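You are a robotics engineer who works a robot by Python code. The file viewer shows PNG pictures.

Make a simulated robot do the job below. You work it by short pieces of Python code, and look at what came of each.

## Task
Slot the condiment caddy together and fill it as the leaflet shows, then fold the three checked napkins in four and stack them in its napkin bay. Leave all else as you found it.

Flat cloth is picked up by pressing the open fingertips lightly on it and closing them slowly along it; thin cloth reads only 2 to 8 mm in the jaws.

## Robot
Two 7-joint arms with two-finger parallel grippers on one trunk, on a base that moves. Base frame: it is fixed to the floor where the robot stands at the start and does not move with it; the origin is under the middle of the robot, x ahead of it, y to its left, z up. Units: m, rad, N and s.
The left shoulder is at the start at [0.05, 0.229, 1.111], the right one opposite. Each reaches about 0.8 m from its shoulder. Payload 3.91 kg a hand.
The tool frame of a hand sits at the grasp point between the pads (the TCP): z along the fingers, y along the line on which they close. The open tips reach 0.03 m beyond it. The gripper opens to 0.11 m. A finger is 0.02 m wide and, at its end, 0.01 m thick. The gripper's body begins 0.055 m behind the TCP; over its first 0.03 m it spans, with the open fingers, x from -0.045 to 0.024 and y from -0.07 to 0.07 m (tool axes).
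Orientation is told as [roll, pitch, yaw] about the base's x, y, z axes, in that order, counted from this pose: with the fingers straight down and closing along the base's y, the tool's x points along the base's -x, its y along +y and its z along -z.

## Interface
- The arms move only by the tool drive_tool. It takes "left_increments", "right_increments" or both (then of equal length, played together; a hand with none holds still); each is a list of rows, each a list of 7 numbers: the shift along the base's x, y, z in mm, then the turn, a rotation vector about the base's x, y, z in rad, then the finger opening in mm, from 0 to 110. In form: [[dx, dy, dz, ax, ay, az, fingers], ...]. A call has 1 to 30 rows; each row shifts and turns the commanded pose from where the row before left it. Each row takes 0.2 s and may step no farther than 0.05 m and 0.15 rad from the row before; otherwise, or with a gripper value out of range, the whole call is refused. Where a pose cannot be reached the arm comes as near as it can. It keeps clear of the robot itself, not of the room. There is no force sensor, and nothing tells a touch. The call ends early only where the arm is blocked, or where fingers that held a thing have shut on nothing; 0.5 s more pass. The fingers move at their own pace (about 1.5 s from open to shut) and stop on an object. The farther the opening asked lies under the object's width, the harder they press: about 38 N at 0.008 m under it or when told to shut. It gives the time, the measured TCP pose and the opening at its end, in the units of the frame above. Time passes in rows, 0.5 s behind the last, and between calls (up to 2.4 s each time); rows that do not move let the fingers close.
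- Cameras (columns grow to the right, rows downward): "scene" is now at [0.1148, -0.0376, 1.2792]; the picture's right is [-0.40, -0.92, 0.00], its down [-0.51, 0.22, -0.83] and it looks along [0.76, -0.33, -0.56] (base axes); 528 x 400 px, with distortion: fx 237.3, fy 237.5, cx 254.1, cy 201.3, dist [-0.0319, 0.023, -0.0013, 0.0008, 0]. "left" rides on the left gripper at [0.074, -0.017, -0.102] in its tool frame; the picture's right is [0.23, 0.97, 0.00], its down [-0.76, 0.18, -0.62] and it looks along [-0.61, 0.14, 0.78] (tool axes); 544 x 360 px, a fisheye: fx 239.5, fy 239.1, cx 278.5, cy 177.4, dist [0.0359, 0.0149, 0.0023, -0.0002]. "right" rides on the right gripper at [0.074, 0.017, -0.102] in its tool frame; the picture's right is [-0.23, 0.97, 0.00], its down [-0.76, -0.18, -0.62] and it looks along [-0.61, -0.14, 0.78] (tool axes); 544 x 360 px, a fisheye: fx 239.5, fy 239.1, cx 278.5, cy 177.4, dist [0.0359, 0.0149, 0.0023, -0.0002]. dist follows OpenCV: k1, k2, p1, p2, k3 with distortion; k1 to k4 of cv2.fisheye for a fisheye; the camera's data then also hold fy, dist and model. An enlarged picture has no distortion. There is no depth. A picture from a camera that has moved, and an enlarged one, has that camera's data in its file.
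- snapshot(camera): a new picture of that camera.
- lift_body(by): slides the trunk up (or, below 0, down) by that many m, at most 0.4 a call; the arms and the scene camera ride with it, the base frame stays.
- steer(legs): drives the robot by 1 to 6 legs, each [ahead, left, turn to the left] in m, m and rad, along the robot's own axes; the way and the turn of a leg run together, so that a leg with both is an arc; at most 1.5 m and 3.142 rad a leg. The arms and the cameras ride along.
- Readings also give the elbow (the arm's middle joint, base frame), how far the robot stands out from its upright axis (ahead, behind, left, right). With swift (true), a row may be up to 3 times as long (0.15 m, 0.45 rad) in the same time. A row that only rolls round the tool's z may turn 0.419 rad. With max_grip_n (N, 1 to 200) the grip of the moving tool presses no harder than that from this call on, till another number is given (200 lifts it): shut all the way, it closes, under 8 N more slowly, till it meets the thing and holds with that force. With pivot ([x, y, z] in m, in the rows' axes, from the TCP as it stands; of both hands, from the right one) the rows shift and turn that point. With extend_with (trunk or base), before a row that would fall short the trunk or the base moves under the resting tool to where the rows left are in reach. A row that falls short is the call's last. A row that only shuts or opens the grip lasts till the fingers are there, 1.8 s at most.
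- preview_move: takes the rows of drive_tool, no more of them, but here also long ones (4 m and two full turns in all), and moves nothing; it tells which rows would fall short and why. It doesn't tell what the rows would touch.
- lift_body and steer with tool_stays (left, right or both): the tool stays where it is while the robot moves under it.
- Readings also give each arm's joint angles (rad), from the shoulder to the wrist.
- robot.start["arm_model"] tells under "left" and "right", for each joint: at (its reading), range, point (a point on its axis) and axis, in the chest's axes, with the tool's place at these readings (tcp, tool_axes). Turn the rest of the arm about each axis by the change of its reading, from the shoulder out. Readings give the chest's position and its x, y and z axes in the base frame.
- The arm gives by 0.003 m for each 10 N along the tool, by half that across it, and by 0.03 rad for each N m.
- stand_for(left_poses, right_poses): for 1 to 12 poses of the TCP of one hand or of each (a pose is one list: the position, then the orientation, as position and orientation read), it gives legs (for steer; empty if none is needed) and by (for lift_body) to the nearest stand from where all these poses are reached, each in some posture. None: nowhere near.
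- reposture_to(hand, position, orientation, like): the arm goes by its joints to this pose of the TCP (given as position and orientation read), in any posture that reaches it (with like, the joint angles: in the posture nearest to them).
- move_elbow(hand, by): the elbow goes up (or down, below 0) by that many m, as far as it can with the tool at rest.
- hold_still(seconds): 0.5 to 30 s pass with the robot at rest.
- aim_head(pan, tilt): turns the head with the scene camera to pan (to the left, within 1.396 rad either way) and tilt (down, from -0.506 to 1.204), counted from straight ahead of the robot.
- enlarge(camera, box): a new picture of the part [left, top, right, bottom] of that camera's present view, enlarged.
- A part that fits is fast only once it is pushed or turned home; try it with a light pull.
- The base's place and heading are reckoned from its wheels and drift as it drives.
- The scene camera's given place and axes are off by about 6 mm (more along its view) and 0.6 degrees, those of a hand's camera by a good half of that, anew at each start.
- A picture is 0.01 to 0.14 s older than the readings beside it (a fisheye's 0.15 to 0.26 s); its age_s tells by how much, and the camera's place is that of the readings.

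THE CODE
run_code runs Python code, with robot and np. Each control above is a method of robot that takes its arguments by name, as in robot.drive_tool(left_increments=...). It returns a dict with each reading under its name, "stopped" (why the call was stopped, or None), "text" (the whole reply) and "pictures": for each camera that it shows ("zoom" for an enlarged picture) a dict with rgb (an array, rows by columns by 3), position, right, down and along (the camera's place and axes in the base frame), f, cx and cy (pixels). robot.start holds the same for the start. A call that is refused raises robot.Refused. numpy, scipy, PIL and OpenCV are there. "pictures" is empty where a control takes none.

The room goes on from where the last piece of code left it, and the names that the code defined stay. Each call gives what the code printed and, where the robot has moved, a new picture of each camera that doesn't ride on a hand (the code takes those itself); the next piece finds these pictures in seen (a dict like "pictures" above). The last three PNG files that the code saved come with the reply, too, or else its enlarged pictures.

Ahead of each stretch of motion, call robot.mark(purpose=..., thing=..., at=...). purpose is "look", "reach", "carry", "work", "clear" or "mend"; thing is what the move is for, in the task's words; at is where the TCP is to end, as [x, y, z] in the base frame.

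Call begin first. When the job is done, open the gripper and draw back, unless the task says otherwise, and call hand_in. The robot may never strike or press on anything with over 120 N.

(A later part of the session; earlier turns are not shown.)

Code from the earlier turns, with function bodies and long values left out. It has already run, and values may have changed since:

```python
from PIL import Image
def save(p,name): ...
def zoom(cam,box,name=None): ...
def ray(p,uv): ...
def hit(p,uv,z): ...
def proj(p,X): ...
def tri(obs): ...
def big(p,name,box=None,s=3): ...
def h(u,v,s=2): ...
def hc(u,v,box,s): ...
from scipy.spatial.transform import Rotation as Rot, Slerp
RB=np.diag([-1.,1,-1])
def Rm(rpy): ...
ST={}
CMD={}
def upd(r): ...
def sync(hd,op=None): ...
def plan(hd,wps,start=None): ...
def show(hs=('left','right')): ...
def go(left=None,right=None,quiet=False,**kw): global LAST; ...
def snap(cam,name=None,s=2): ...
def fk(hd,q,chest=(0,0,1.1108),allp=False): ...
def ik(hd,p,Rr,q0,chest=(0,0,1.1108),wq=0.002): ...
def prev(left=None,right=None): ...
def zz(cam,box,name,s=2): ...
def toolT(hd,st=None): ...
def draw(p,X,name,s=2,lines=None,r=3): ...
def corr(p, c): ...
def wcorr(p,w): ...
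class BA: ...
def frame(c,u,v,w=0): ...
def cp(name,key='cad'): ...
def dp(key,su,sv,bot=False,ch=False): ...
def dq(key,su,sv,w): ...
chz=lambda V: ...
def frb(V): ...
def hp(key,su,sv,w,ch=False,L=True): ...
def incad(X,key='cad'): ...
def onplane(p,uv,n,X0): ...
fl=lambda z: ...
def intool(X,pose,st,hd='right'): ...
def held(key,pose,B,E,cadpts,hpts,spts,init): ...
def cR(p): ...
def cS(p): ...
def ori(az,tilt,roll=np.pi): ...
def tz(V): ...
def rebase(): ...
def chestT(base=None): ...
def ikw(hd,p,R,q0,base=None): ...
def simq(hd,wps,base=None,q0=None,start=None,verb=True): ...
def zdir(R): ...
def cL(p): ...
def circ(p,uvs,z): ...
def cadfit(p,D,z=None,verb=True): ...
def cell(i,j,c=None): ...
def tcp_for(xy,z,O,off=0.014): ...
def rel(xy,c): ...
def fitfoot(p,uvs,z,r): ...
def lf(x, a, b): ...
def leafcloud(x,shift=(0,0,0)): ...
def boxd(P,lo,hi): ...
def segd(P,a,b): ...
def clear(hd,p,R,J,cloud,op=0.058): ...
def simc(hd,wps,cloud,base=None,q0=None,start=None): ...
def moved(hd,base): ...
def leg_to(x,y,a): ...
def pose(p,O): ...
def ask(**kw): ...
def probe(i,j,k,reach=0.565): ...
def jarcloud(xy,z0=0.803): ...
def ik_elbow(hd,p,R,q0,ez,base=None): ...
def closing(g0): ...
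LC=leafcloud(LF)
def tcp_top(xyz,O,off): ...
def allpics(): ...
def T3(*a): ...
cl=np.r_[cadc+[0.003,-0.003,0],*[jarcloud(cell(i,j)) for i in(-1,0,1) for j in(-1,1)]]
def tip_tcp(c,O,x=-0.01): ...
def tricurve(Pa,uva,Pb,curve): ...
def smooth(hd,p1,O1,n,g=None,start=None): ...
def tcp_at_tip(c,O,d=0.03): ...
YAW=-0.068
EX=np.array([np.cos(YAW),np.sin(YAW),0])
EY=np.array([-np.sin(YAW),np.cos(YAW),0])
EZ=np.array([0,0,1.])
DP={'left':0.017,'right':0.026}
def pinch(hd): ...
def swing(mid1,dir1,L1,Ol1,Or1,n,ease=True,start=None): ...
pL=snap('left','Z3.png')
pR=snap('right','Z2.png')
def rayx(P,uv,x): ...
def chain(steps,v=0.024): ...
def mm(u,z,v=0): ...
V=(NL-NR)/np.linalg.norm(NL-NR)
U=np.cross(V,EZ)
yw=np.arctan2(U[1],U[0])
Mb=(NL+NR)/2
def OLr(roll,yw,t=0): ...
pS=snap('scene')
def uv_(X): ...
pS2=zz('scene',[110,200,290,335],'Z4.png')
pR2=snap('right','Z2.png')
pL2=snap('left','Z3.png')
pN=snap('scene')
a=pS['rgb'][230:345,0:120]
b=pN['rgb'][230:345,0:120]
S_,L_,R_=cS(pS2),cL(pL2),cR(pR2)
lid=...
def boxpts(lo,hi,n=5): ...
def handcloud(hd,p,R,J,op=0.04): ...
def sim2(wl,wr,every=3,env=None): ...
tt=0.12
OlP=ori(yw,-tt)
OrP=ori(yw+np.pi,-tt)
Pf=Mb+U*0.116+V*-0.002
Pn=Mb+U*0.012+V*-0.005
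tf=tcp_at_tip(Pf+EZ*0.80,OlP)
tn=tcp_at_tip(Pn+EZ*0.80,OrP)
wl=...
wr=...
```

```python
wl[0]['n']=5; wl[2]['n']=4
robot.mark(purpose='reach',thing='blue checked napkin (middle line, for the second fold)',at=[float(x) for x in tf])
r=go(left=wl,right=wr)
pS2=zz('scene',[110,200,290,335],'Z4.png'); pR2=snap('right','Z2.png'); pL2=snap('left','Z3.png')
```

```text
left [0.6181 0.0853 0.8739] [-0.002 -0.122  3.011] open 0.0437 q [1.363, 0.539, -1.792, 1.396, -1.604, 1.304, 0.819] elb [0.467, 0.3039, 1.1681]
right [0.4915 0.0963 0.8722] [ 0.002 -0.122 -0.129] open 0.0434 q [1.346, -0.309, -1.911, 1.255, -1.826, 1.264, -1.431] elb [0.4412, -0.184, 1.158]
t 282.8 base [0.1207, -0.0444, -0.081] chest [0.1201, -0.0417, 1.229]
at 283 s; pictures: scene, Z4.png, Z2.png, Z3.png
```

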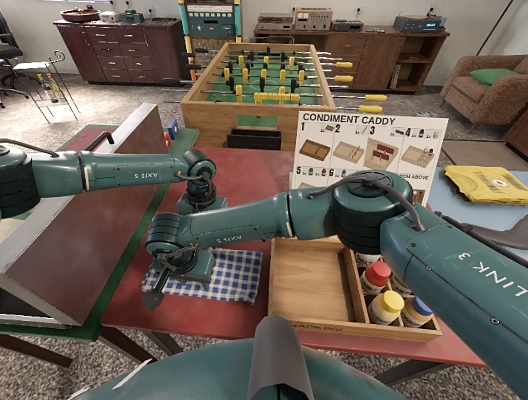

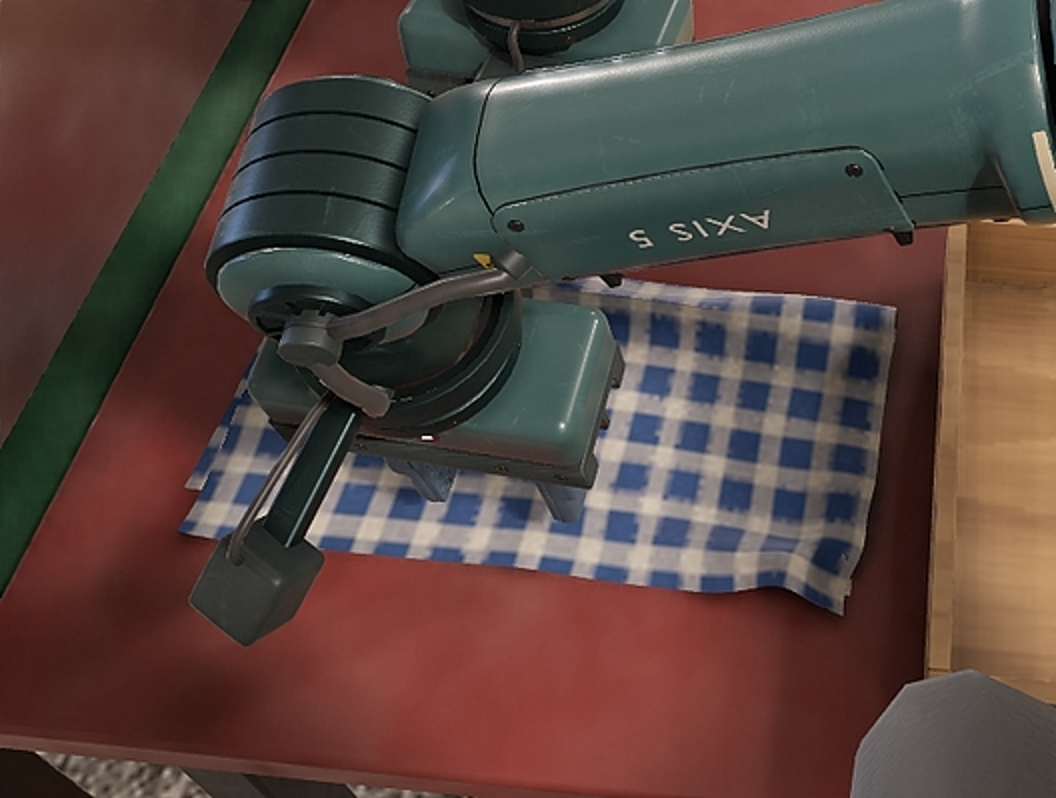

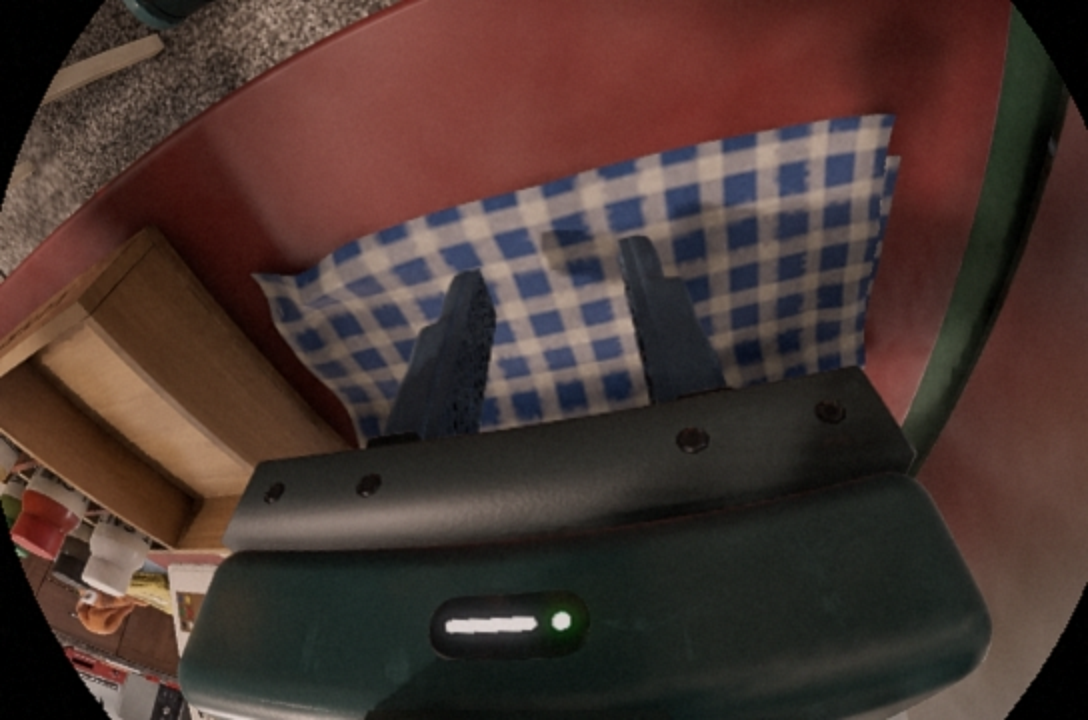

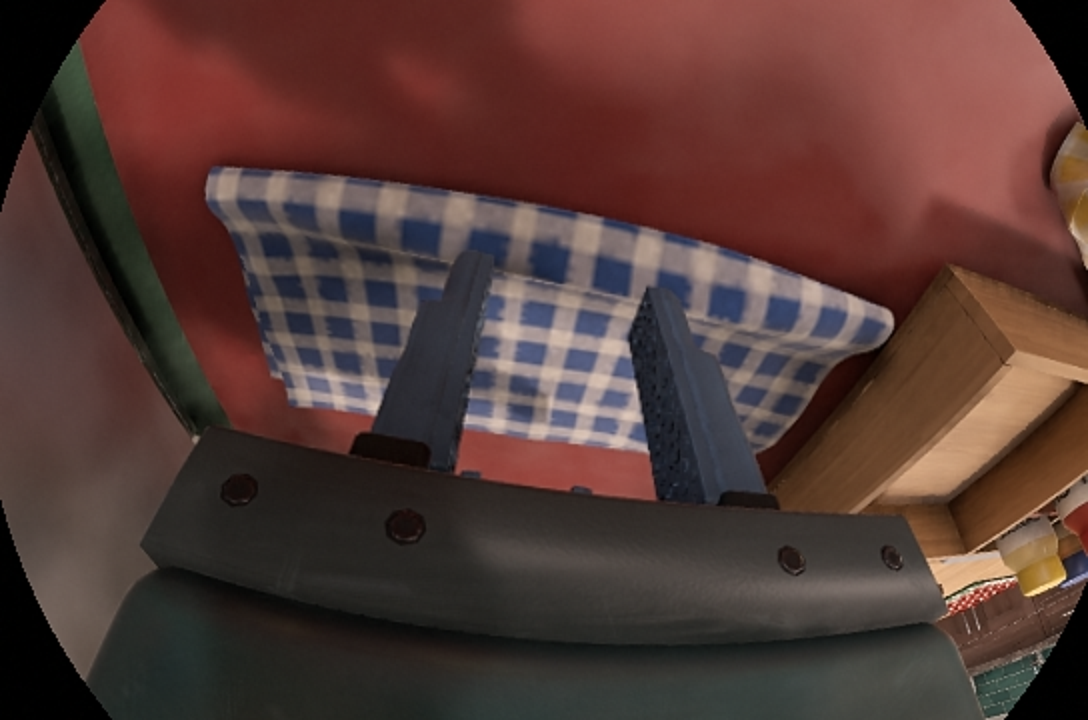

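```python
L_,R_=cL(pL2),cR(pR2)
print('near',uv_(hit(R_,[h(252,274),h(895,114),h(550,183)],0.803)),uv_(hit(R_,[h(900,156)],0.80)))
print('far',uv_(hit(L_,[h(208,170),h(892,318),h(550,206)],0.804)), 'near by left',uv_(hit(L_,[h(289,405),h(272,376),h(756,452)],0.80)))
r=robot.move_elbow(hand='left',by=0.04); upd(r); show(['left'])
```

```text
near [[-0.0108 -0.1432]
 [-0.0215  0.1333]
 [-0.0132 -0.003 ]] [[-0.0015  0.1413]]
far [[ 0.1285  0.1424]
 [ 0.1237 -0.1543]
 [ 0.1334  0.0082]] near by left [[-0.0206  0.1344]
 [ 0.0041  0.1396]
 [ 0.0066 -0.1447]]
left [0.6186 0.0852 0.8742] [-0.002 -0.119  3.01 ] open 0.0437 q [1.503, 0.499, -2.016, 1.398, -1.452, 1.173, 0.813] elb [0.4771, 0.2929, 1.201]
t 283.6 base [0.1207, -0.0444, -0.081] chest [0.1201, -0.0419, 1.2286]
at 284 s; pictures: scene
```

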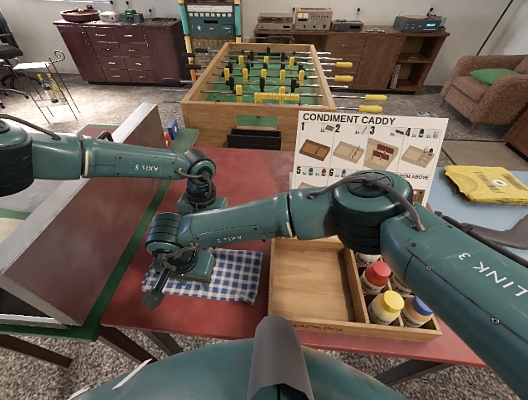

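```python
Pf=Mb+U*0.118+V*-0.006; Pn=Mb+U*0.013+V*-0.003
tf=tcp_at_tip(Pf+EZ*0.7995,OlP); tn=tcp_at_tip(Pn+EZ*0.801,OrP); print(tf,tn)
r=go(left=[dict(p=tf+[0,0,0.012],n=2),dict(p=tf,n=2)],right=[dict(p=tn+[0,0,0.012],n=2),dict(p=tn,n=2)])
pR2=zz('right',[150,40,400,230],'Z2.png'); pL2=zz('left',[150,40,400,230],'Z3.png')
```

```text
[0.6116 0.0808 0.8293] [0.5007 0.0981 0.8308]
left [0.6105 0.0813 0.8282] [-0.002 -0.12   3.011] open 0.0437 q [1.419, 0.452, -2.054, 1.33, -1.478, 1.087, 0.81] elb [0.479, 0.279, 1.177]
right [0.5015 0.0977 0.833 ] [-0.004 -0.126 -0.128] open 0.0436 q [1.26, -0.347, -1.967, 1.11, -1.852, 1.201, -1.499] elb [0.4299, -0.1721, 1.1351]
t 284.9 base [0.1207, -0.0444, -0.081] chest [0.1196, -0.0418, 1.2297]
at 285 s; pictures: scene, Z2.png, Z3.png
```

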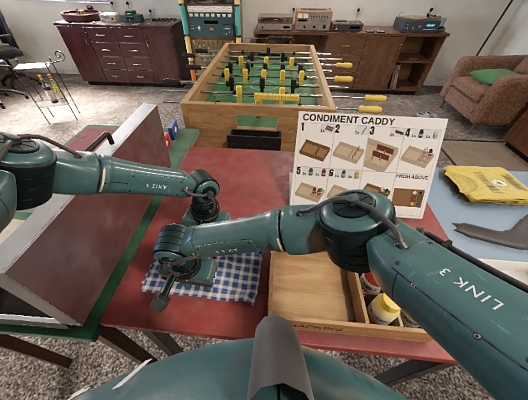

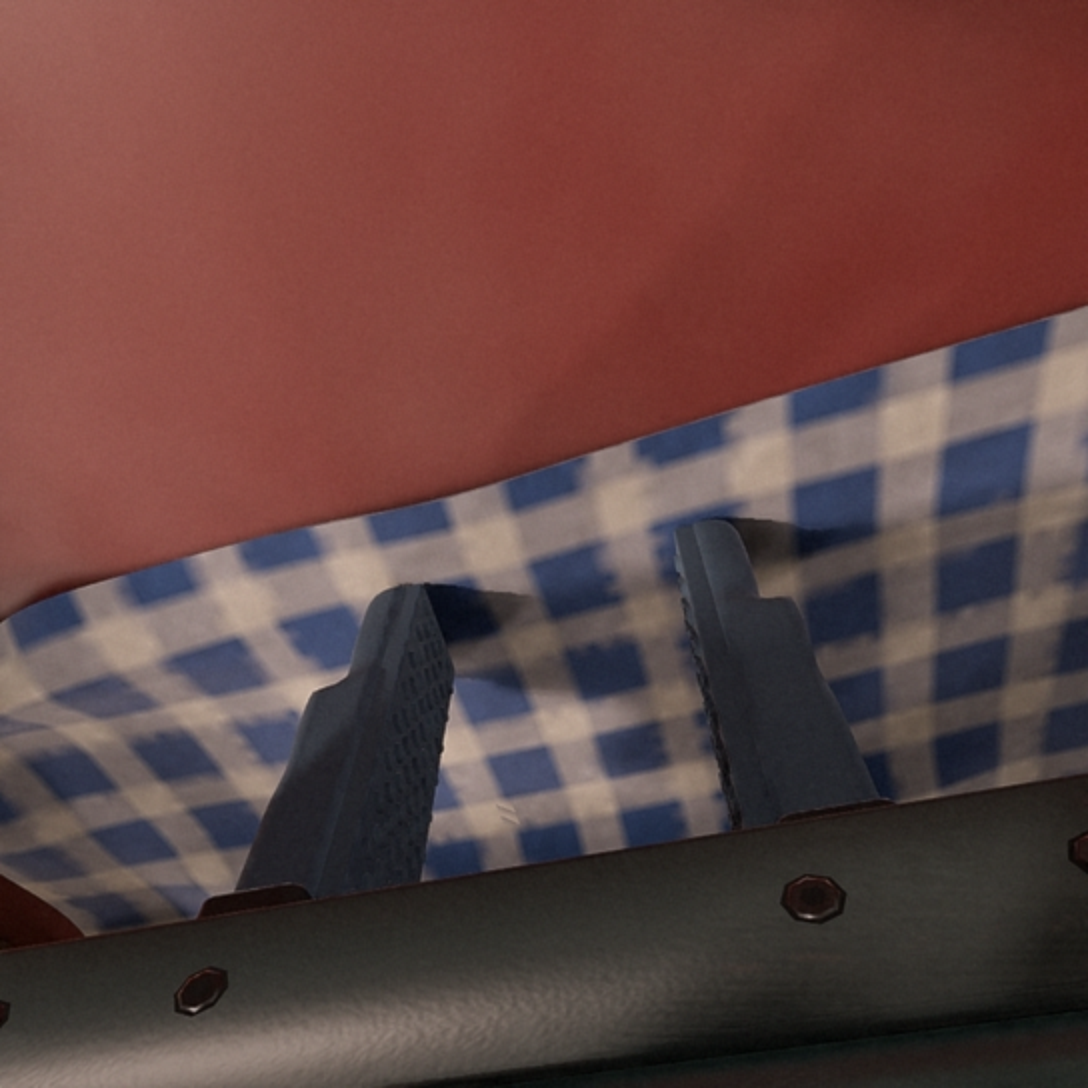

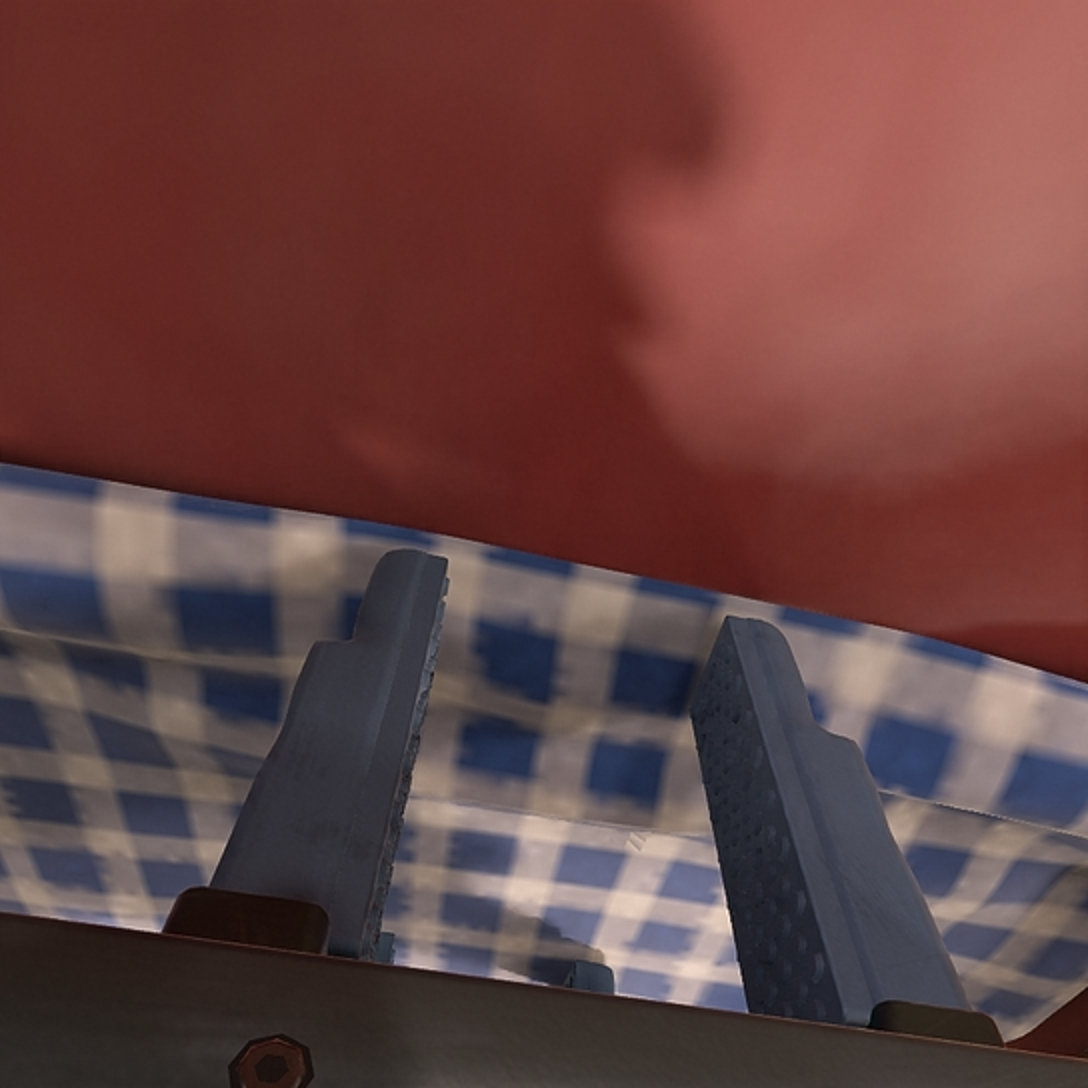

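```python
r=go(left=[dict(d=[0,0,-0.0035],n=1)])
res=ST['left_position'][2]-CMD['left'][0][2]; print('res',res)
if res>0.0005:
    robot.mark(purpose='work',thing='blue checked napkin (pinch the middle line)',at=[float(x) for x in tf])
    r=go(left=closing(44),right=closing(44))
pR2=zz('right',[150,40,400,230],'Z2.png'); pL2=zz('left',[150,40,400,230],'Z3.png')
```

```text
left [0.6116 0.0813 0.8279] [ 0.    -0.119  3.01 ] open 0.0436 q [1.417, 0.45, -2.053, 1.323, -1.477, 1.087, 0.806] elb [0.4782, 0.279, 1.177]
t 285.4 base [0.1207, -0.0444, -0.081] chest [0.1191, -0.0418, 1.2296]
res 0.0021157409243839354
left [0.612  0.0805 0.8278] [-0.002 -0.121  3.012] open 0.004 q [1.415, 0.447, -2.051, 1.318, -1.475, 1.091, 0.805] elb [0.4789, 0.278, 1.1759]
right [0.5015 0.0977 0.833 ] [ 0.002 -0.124 -0.131] open 0.0034 q [1.26, -0.346, -1.965, 1.112, -1.852, 1.197, -1.499] elb [0.4299, -0.173, 1.135]
t 292.6 base [0.1207, -0.0444, -0.081] chest [0.119, -0.0423, 1.2296]
at 293 s; pictures: scene, Z2.png, Z3.png
```

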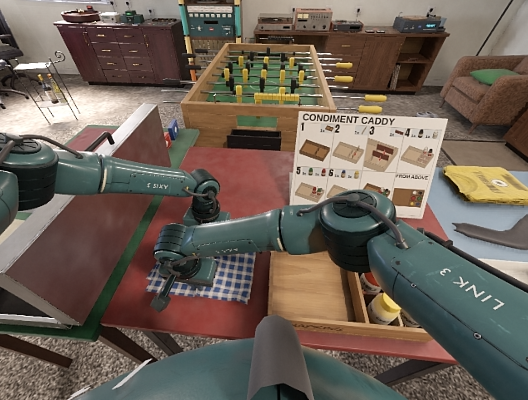

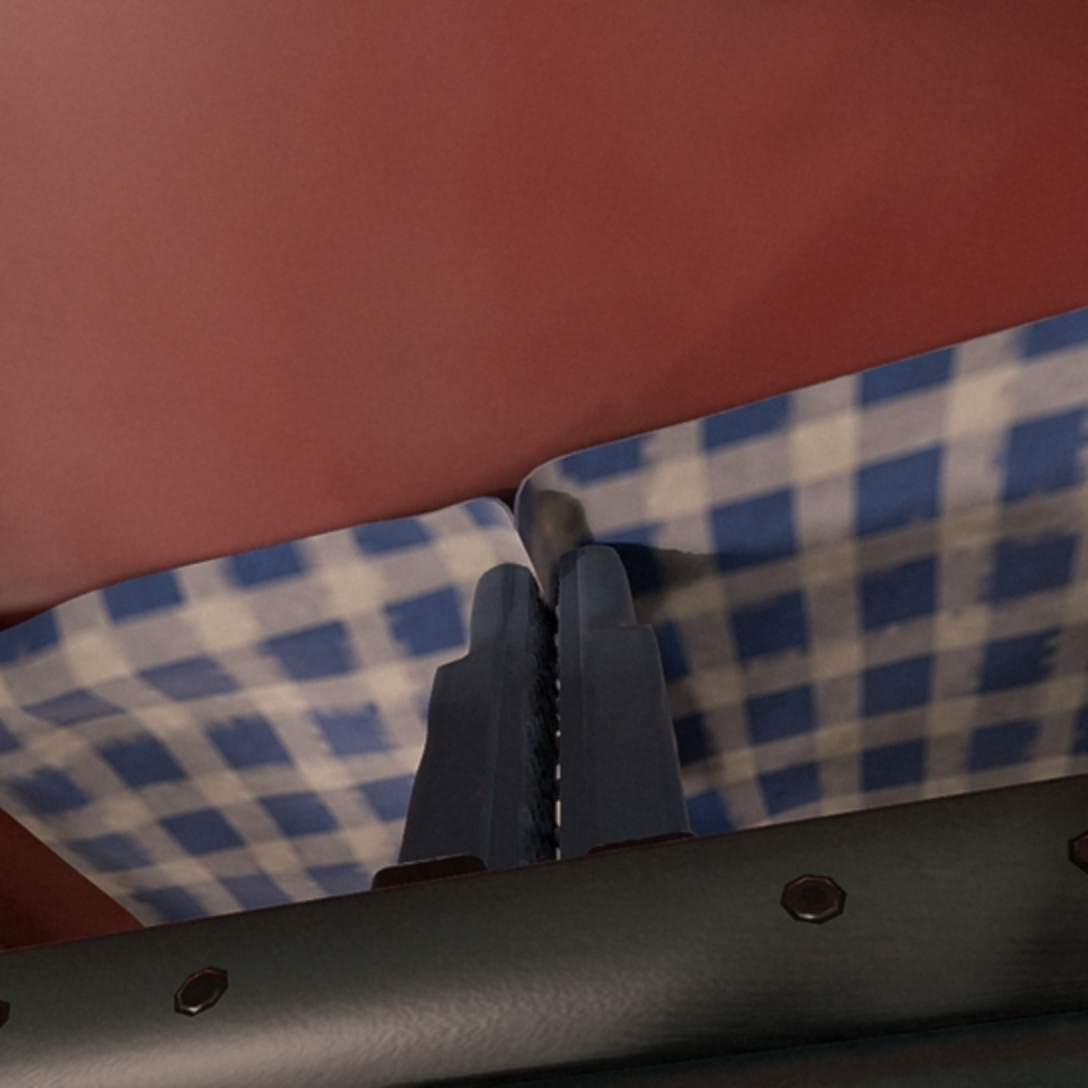

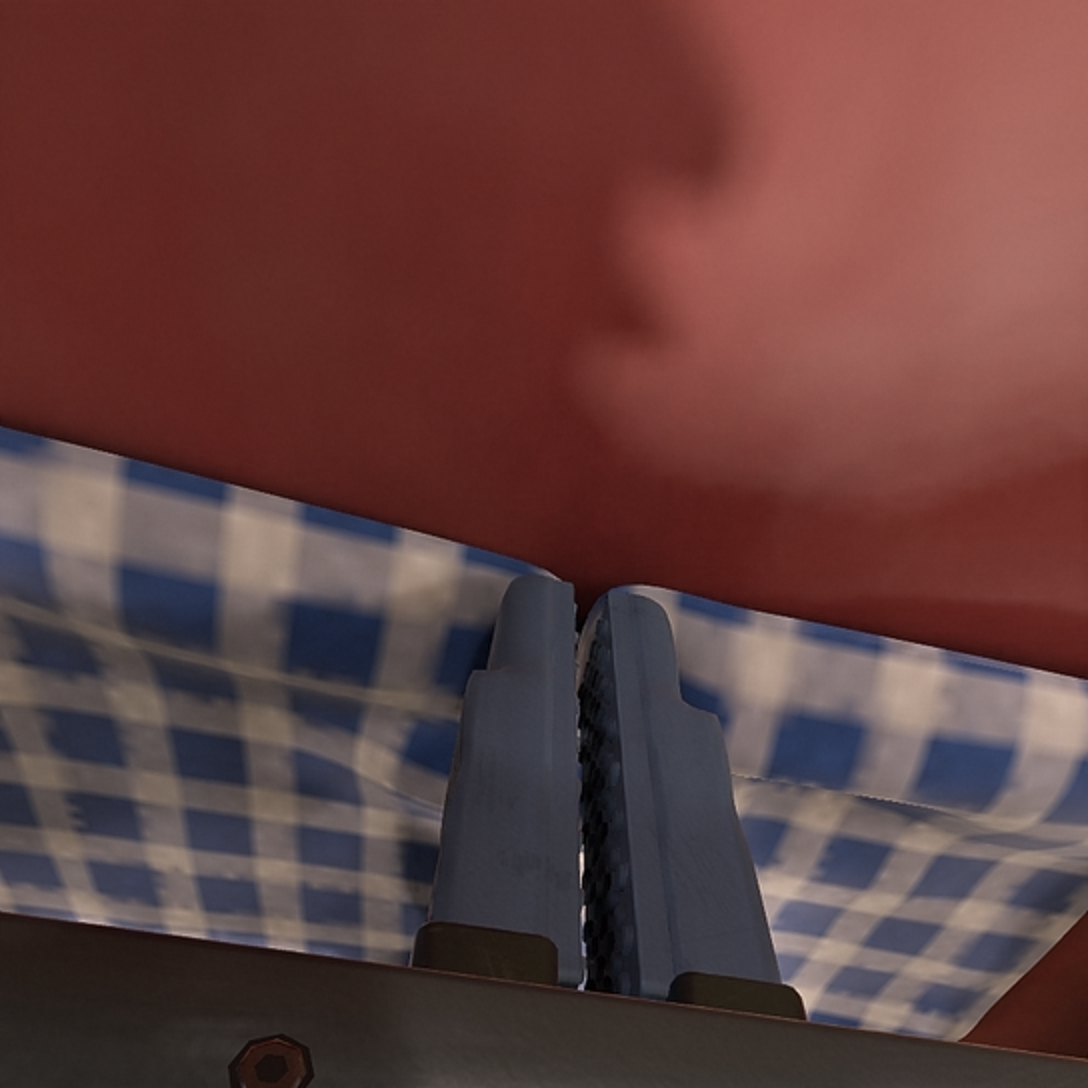

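```python
DP['left']=0.026
a,b=pinch('left'),pinch('right'); Lq=np.linalg.norm((a-b)[:2]); mq=(a+b)/2; print(Lq,mq)
OlB=ori(YAW,-tt); OrB=ori(YAW+np.pi,-tt)
WL,WR=chain([(np.r_[mq[:2],0.86],U,Lq,OlP,OrP,0.02),(np.r_[mq[0]-0.01,mq[1]-0.04,0.985],EX,Lq+0.002,OlB,OrB,0.022)])
sim2(WL,WR); r=prev(left=WL,right=WR)
robot.mark(purpose='work',thing='blue checked napkin (second fold: lift the middle line)',at=[float(x) for x in WL[-1]['p']])
r=go(left=WL,right=WR)
pS2=zz('scene',[130,180,300,320],'Z4.png'); pR2=snap('right','Z2.png'); pL2=snap('left','Z3.png')
```

```text
0.10600015892936256 [0.5562 0.0895 0.8025]
3 L [0.612 0.082 0.871] [ 1.5  0.5 -2.   1.4 -1.5  1.2  0.8] R [0.501 0.097 0.872] [ 1.3 -0.3 -1.9  1.2 -1.8  1.3 -1.5] err 0.0 hh 0.020 fore Lenv 0.069 fore Renv 0.113 body
6 L [0.609 0.072 0.922] [ 1.6  0.5 -2.   1.5 -1.4  1.2  0.9] R [0.497 0.084 0.922] [ 1.4 -0.3 -1.8  1.4 -1.8  1.3 -1.4] err 0.0 hh 0.020 fore Lenv 0.090 fore Renv 0.134 body
9 L [0.606 0.056 0.975] [ 1.7  0.5 -2.   1.5 -1.3  1.3  1. ] R [0.492 0.066 0.975] [ 1.5 -0.2 -1.8  1.5 -1.7  1.4 -1.4] err 0.0 hh 0.022 fore Lenv 0.123 fore Renv 0.149 fing
11 L [0.603 0.046 1.011] [ 1.8  0.5 -1.9  1.6 -1.3  1.4  1. ] R [0.489 0.053 1.011] [ 1.6 -0.1 -1.7  1.6 -1.7  1.5 -1.4] err 0.0 hh 0.024 fore Lenv 0.146 upper Renv 0.162 fing
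every row is in reach
left [0.6032 0.0464 1.0103] [-0.002 -0.122  3.075] open 0.0023 q [1.754, 0.503, -1.927, 1.567, -1.299, 1.374, 1.0] elb [0.4751, 0.293, 1.274]
right [0.4893 0.0533 1.0094] [-0.002 -0.122 -0.073] open 0.0019 q [1.613, -0.117, -1.707, 1.587, -1.655, 1.447, -1.433] elb [0.4609, -0.242, 1.239]
t 295.2 base [0.1207, -0.0444, -0.081] chest [0.12, -0.0418, 1.2294]
at 296 s; pictures: scene, Z4.png, Z2.png, Z3.png
```

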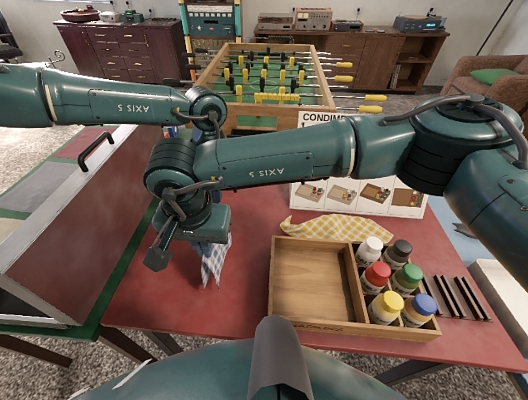

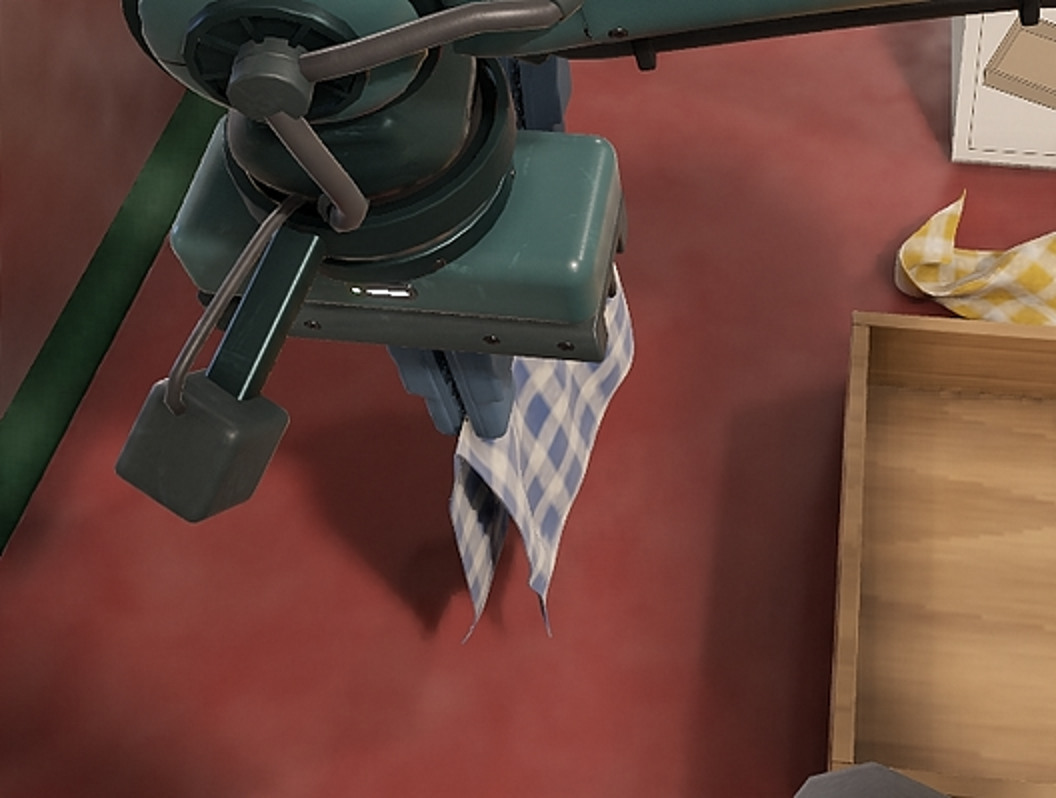

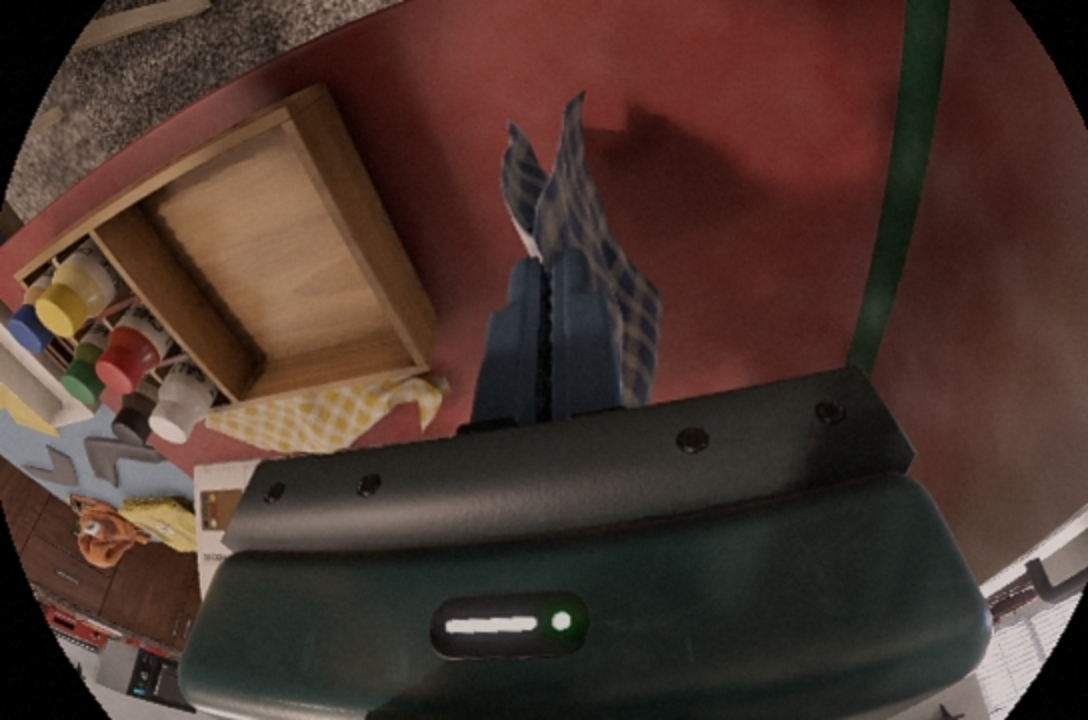

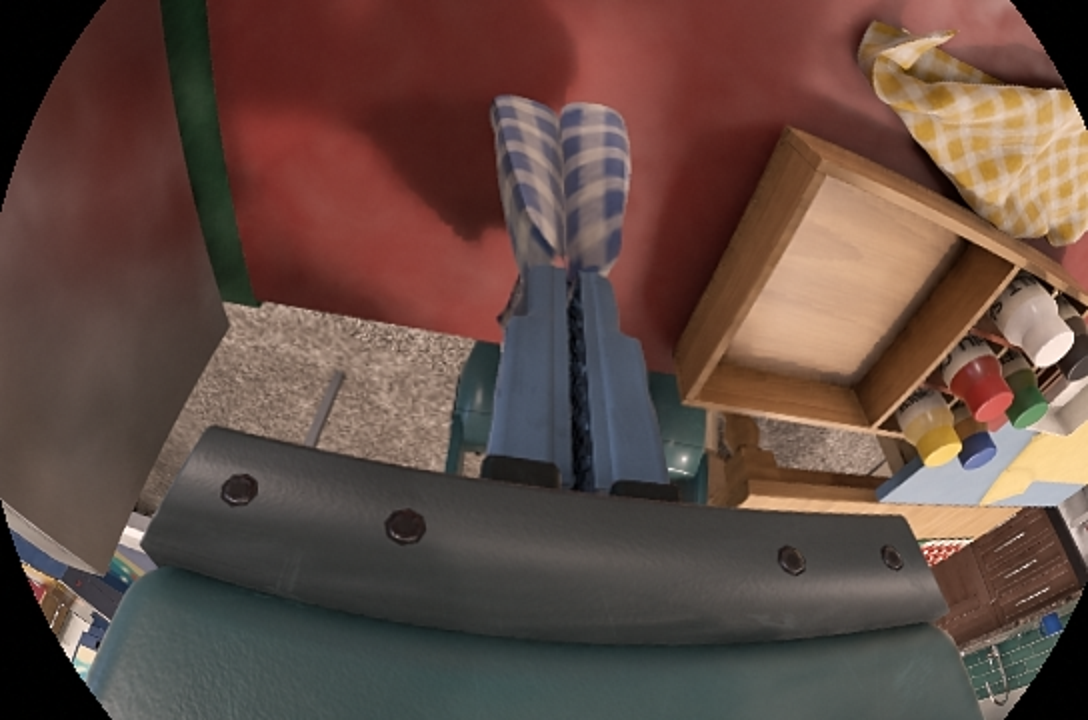

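```python
pS2=zz('scene',[180,225,255,300],'Z4.png'); pR2=zz('right',[220,30,350,210],'Z2.png'); pL2=zz('left',[220,30,340,170],'Z3.png')
```

```text
at 297 s; pictures: Z4.png, Z2.png, Z3.png
```

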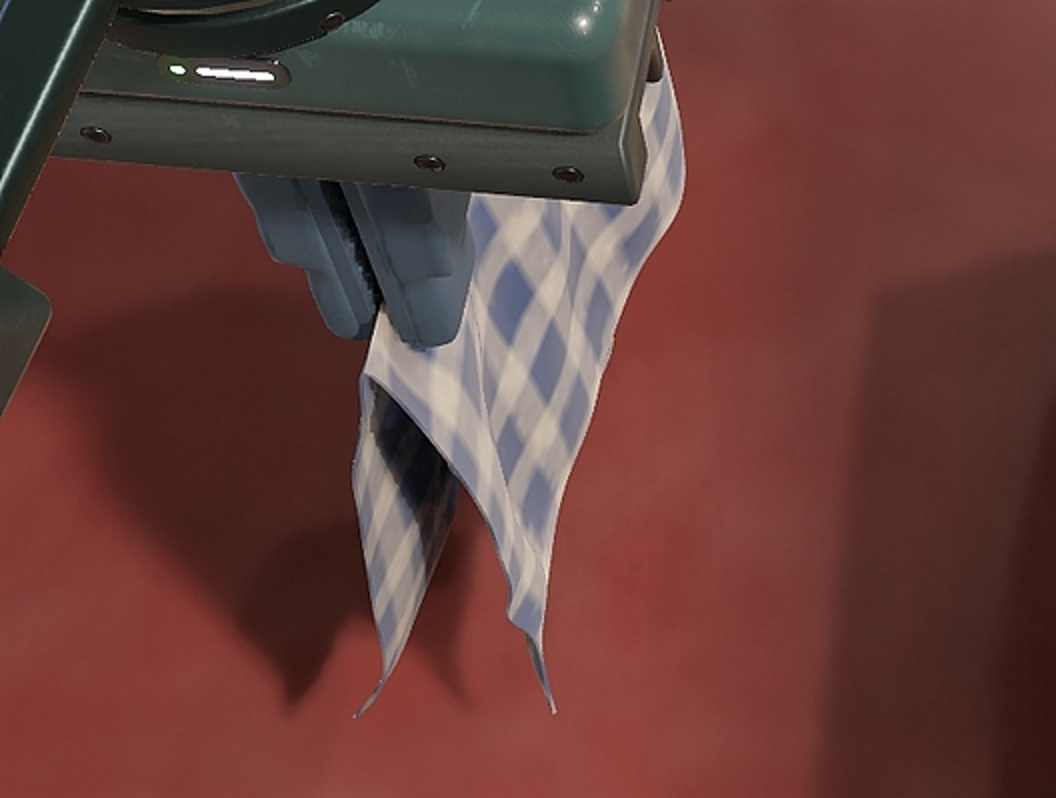

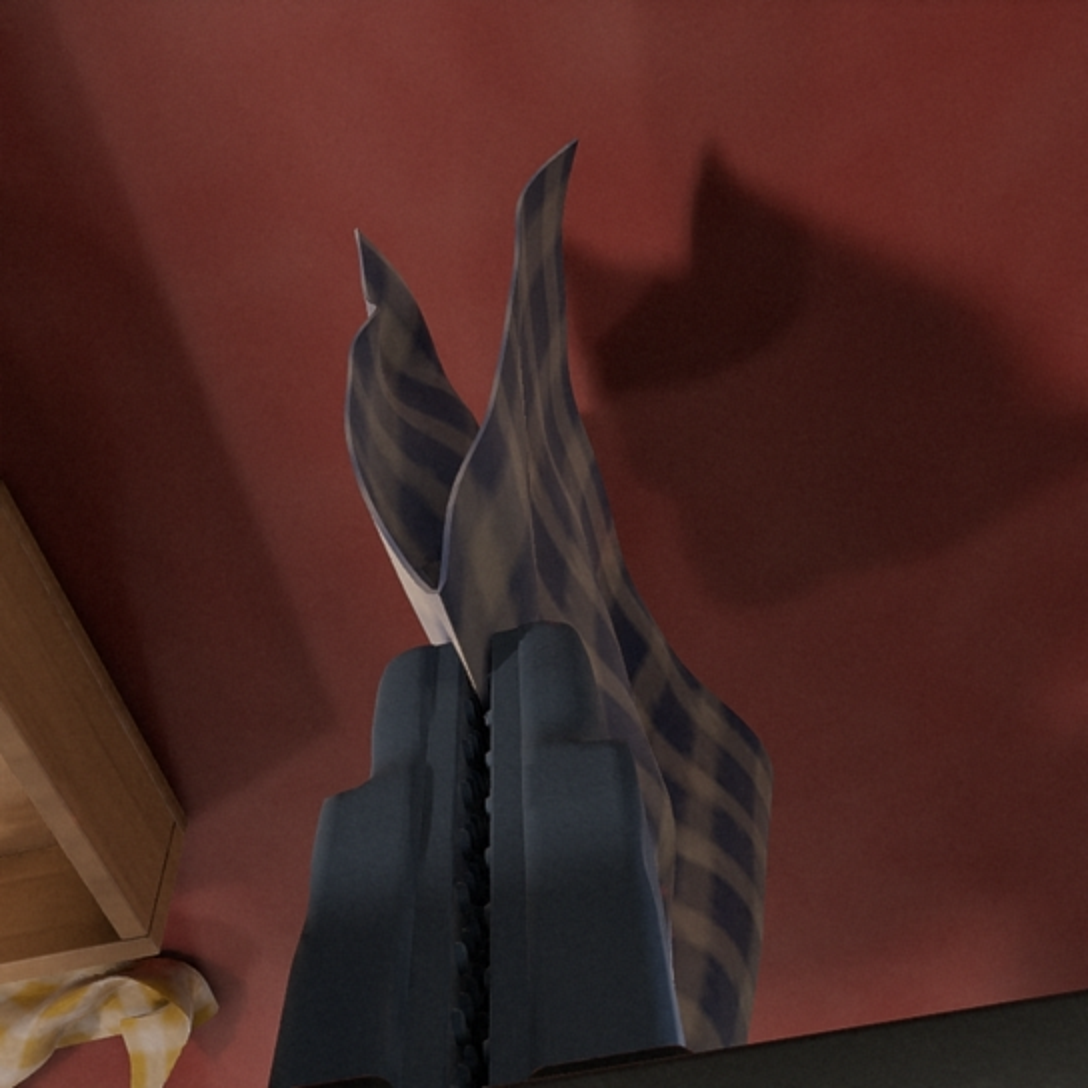

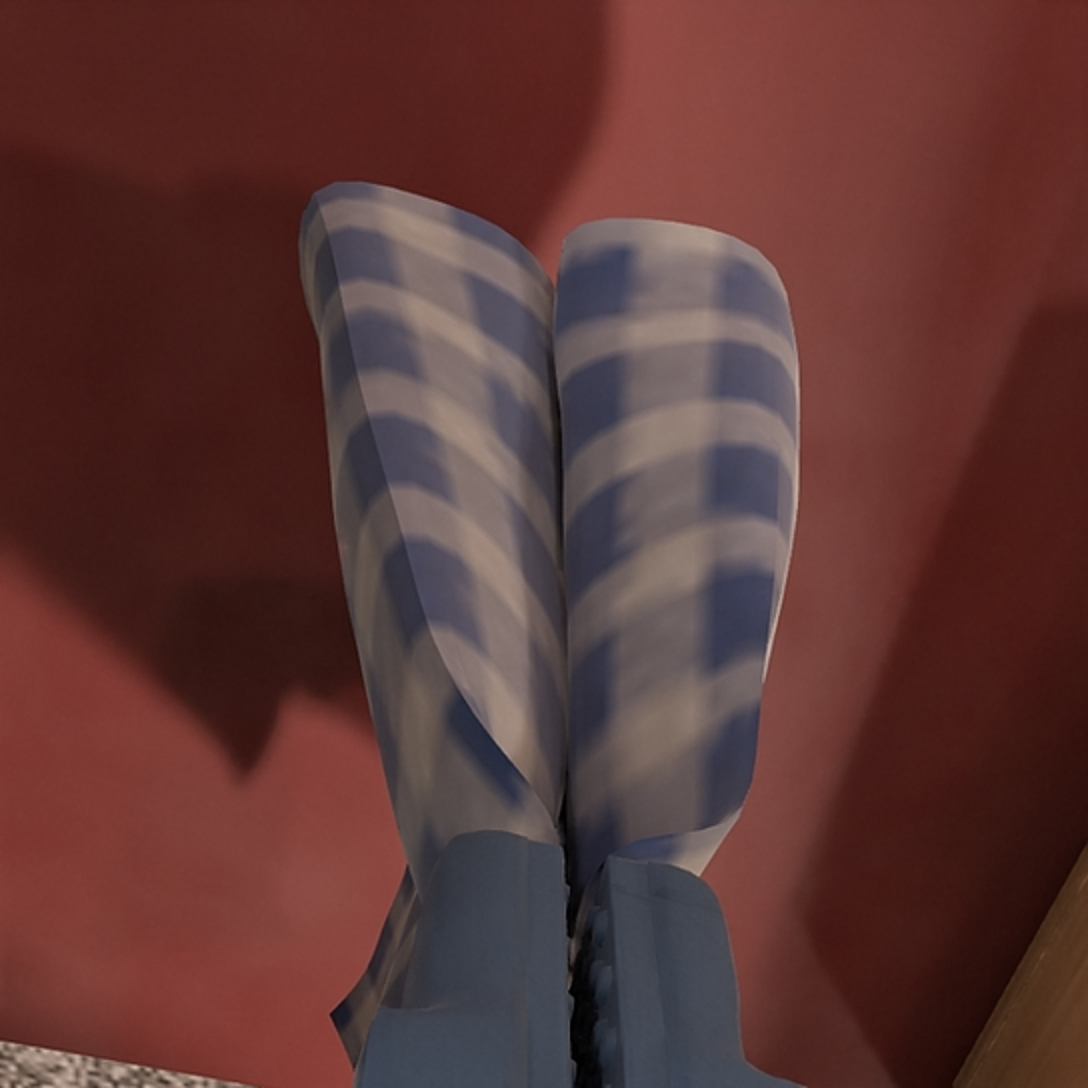

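```python
pz=robot.enlarge(camera='right',box=[240,40,305,125])['pictures']['zoom']
im=(np.clip((pz['rgb']/255.)**0.6*1.3,0,1)*255).astype(np.uint8); Image.fromarray(im).resize((1088,1088),Image.BICUBIC).save('Z2.png')
pz2=robot.enlarge(camera='scene',box=[192,252,228,294])['pictures']['zoom']
im=(np.clip((pz2['rgb']/255.)**0.6*1.1,0,1)*255).astype(np.uint8); Image.fromarray(im).resize((1056,800),Image.BICUBIC).save('Z3.png')
S_,L_,R_=cS(pS2),cL(pL2),cR(pR2)
print(T3((S_,(354,717)),(R_,(577,140))),T3((S_,(555,713)),(R_,(356,229))))
print(T3((S_,(685,190)),(L_,(785,275))),T3((R_,(770,770)),(L_,(305,215))))
```

```text
(array([0.4726, 0.0783, 0.8362]), [0.0025, 0.0025]) (array([0.4731, 0.0344, 0.8402]), [0.0026, 0.0026])
(array([0.6143, 0.0194, 0.8295]), [0.001, 0.001]) (array([0.6191, 0.0872, 0.8557]), [0.0006, 0.0006])
at 297 s; pictures: Z2.png, Z3.png
```

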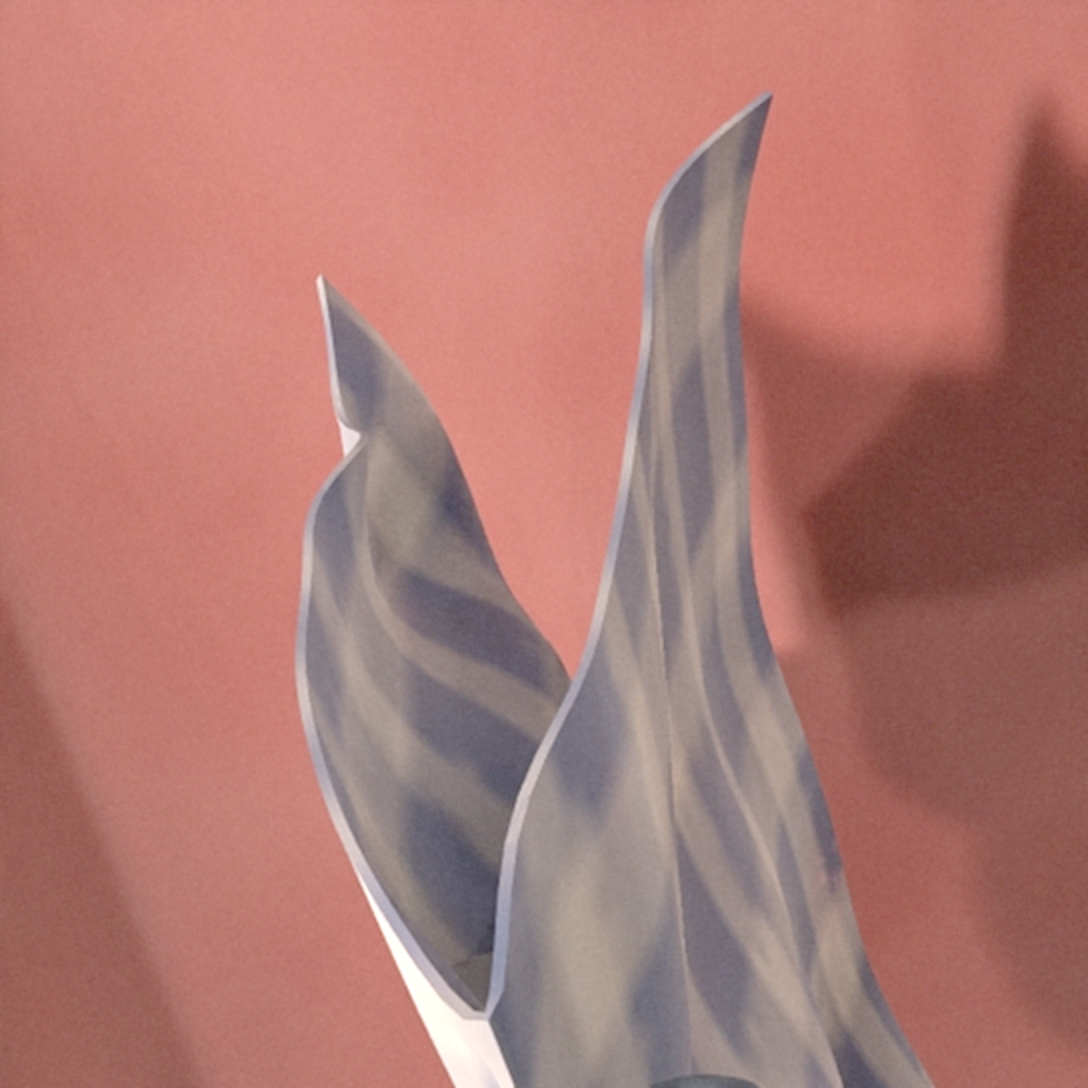

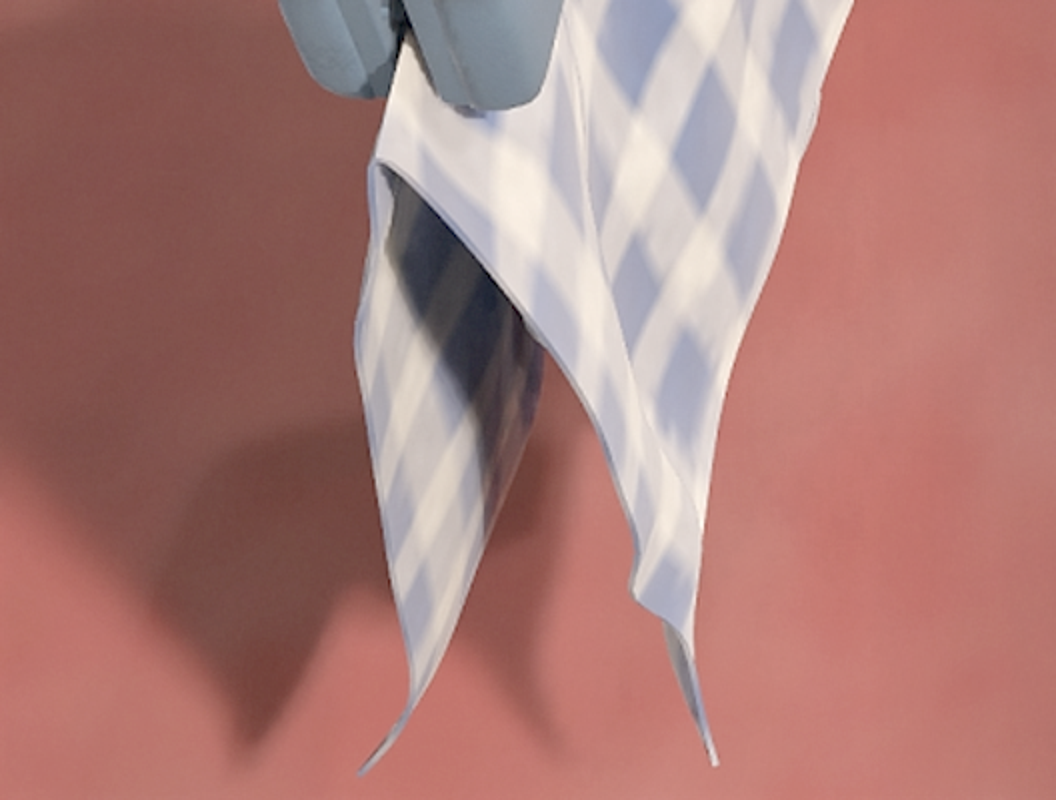

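```python
mq=(pinch('left')+pinch('right'))/2
WL,WR=chain([(mq+[0,0.0,0.075],EX,Lq+0.002,OlB,OrB,0.02)])
r=go(left=WL,right=WR)
pS2=zz('scene',[160,205,270,310],'Z4.png'); pR2=zz('right',[200,0,400,210],'Z2.png'); pL2=zz('left',[180,0,380,200],'Z3.png')
```

```text
left [0.6032 0.0466 1.0849] [ 0.    -0.122  3.074] open 0.0023 q [1.868, 0.517, -1.852, 1.56, -1.208, 1.513, 0.995] elb [0.4661, 0.2971, 1.306]
right [0.4893 0.0528 1.0842] [ 0.    -0.12  -0.068] open 0.0019 q [1.728, -0.103, -1.578, 1.587, -1.536, 1.559, -1.464] elb [0.4579, -0.2459, 1.277]
t 297.8 base [0.1207, -0.0444, -0.081] chest [0.1202, -0.0417, 1.2294]
at 298 s; pictures: scene, Z4.png, Z2.png, Z3.png
```

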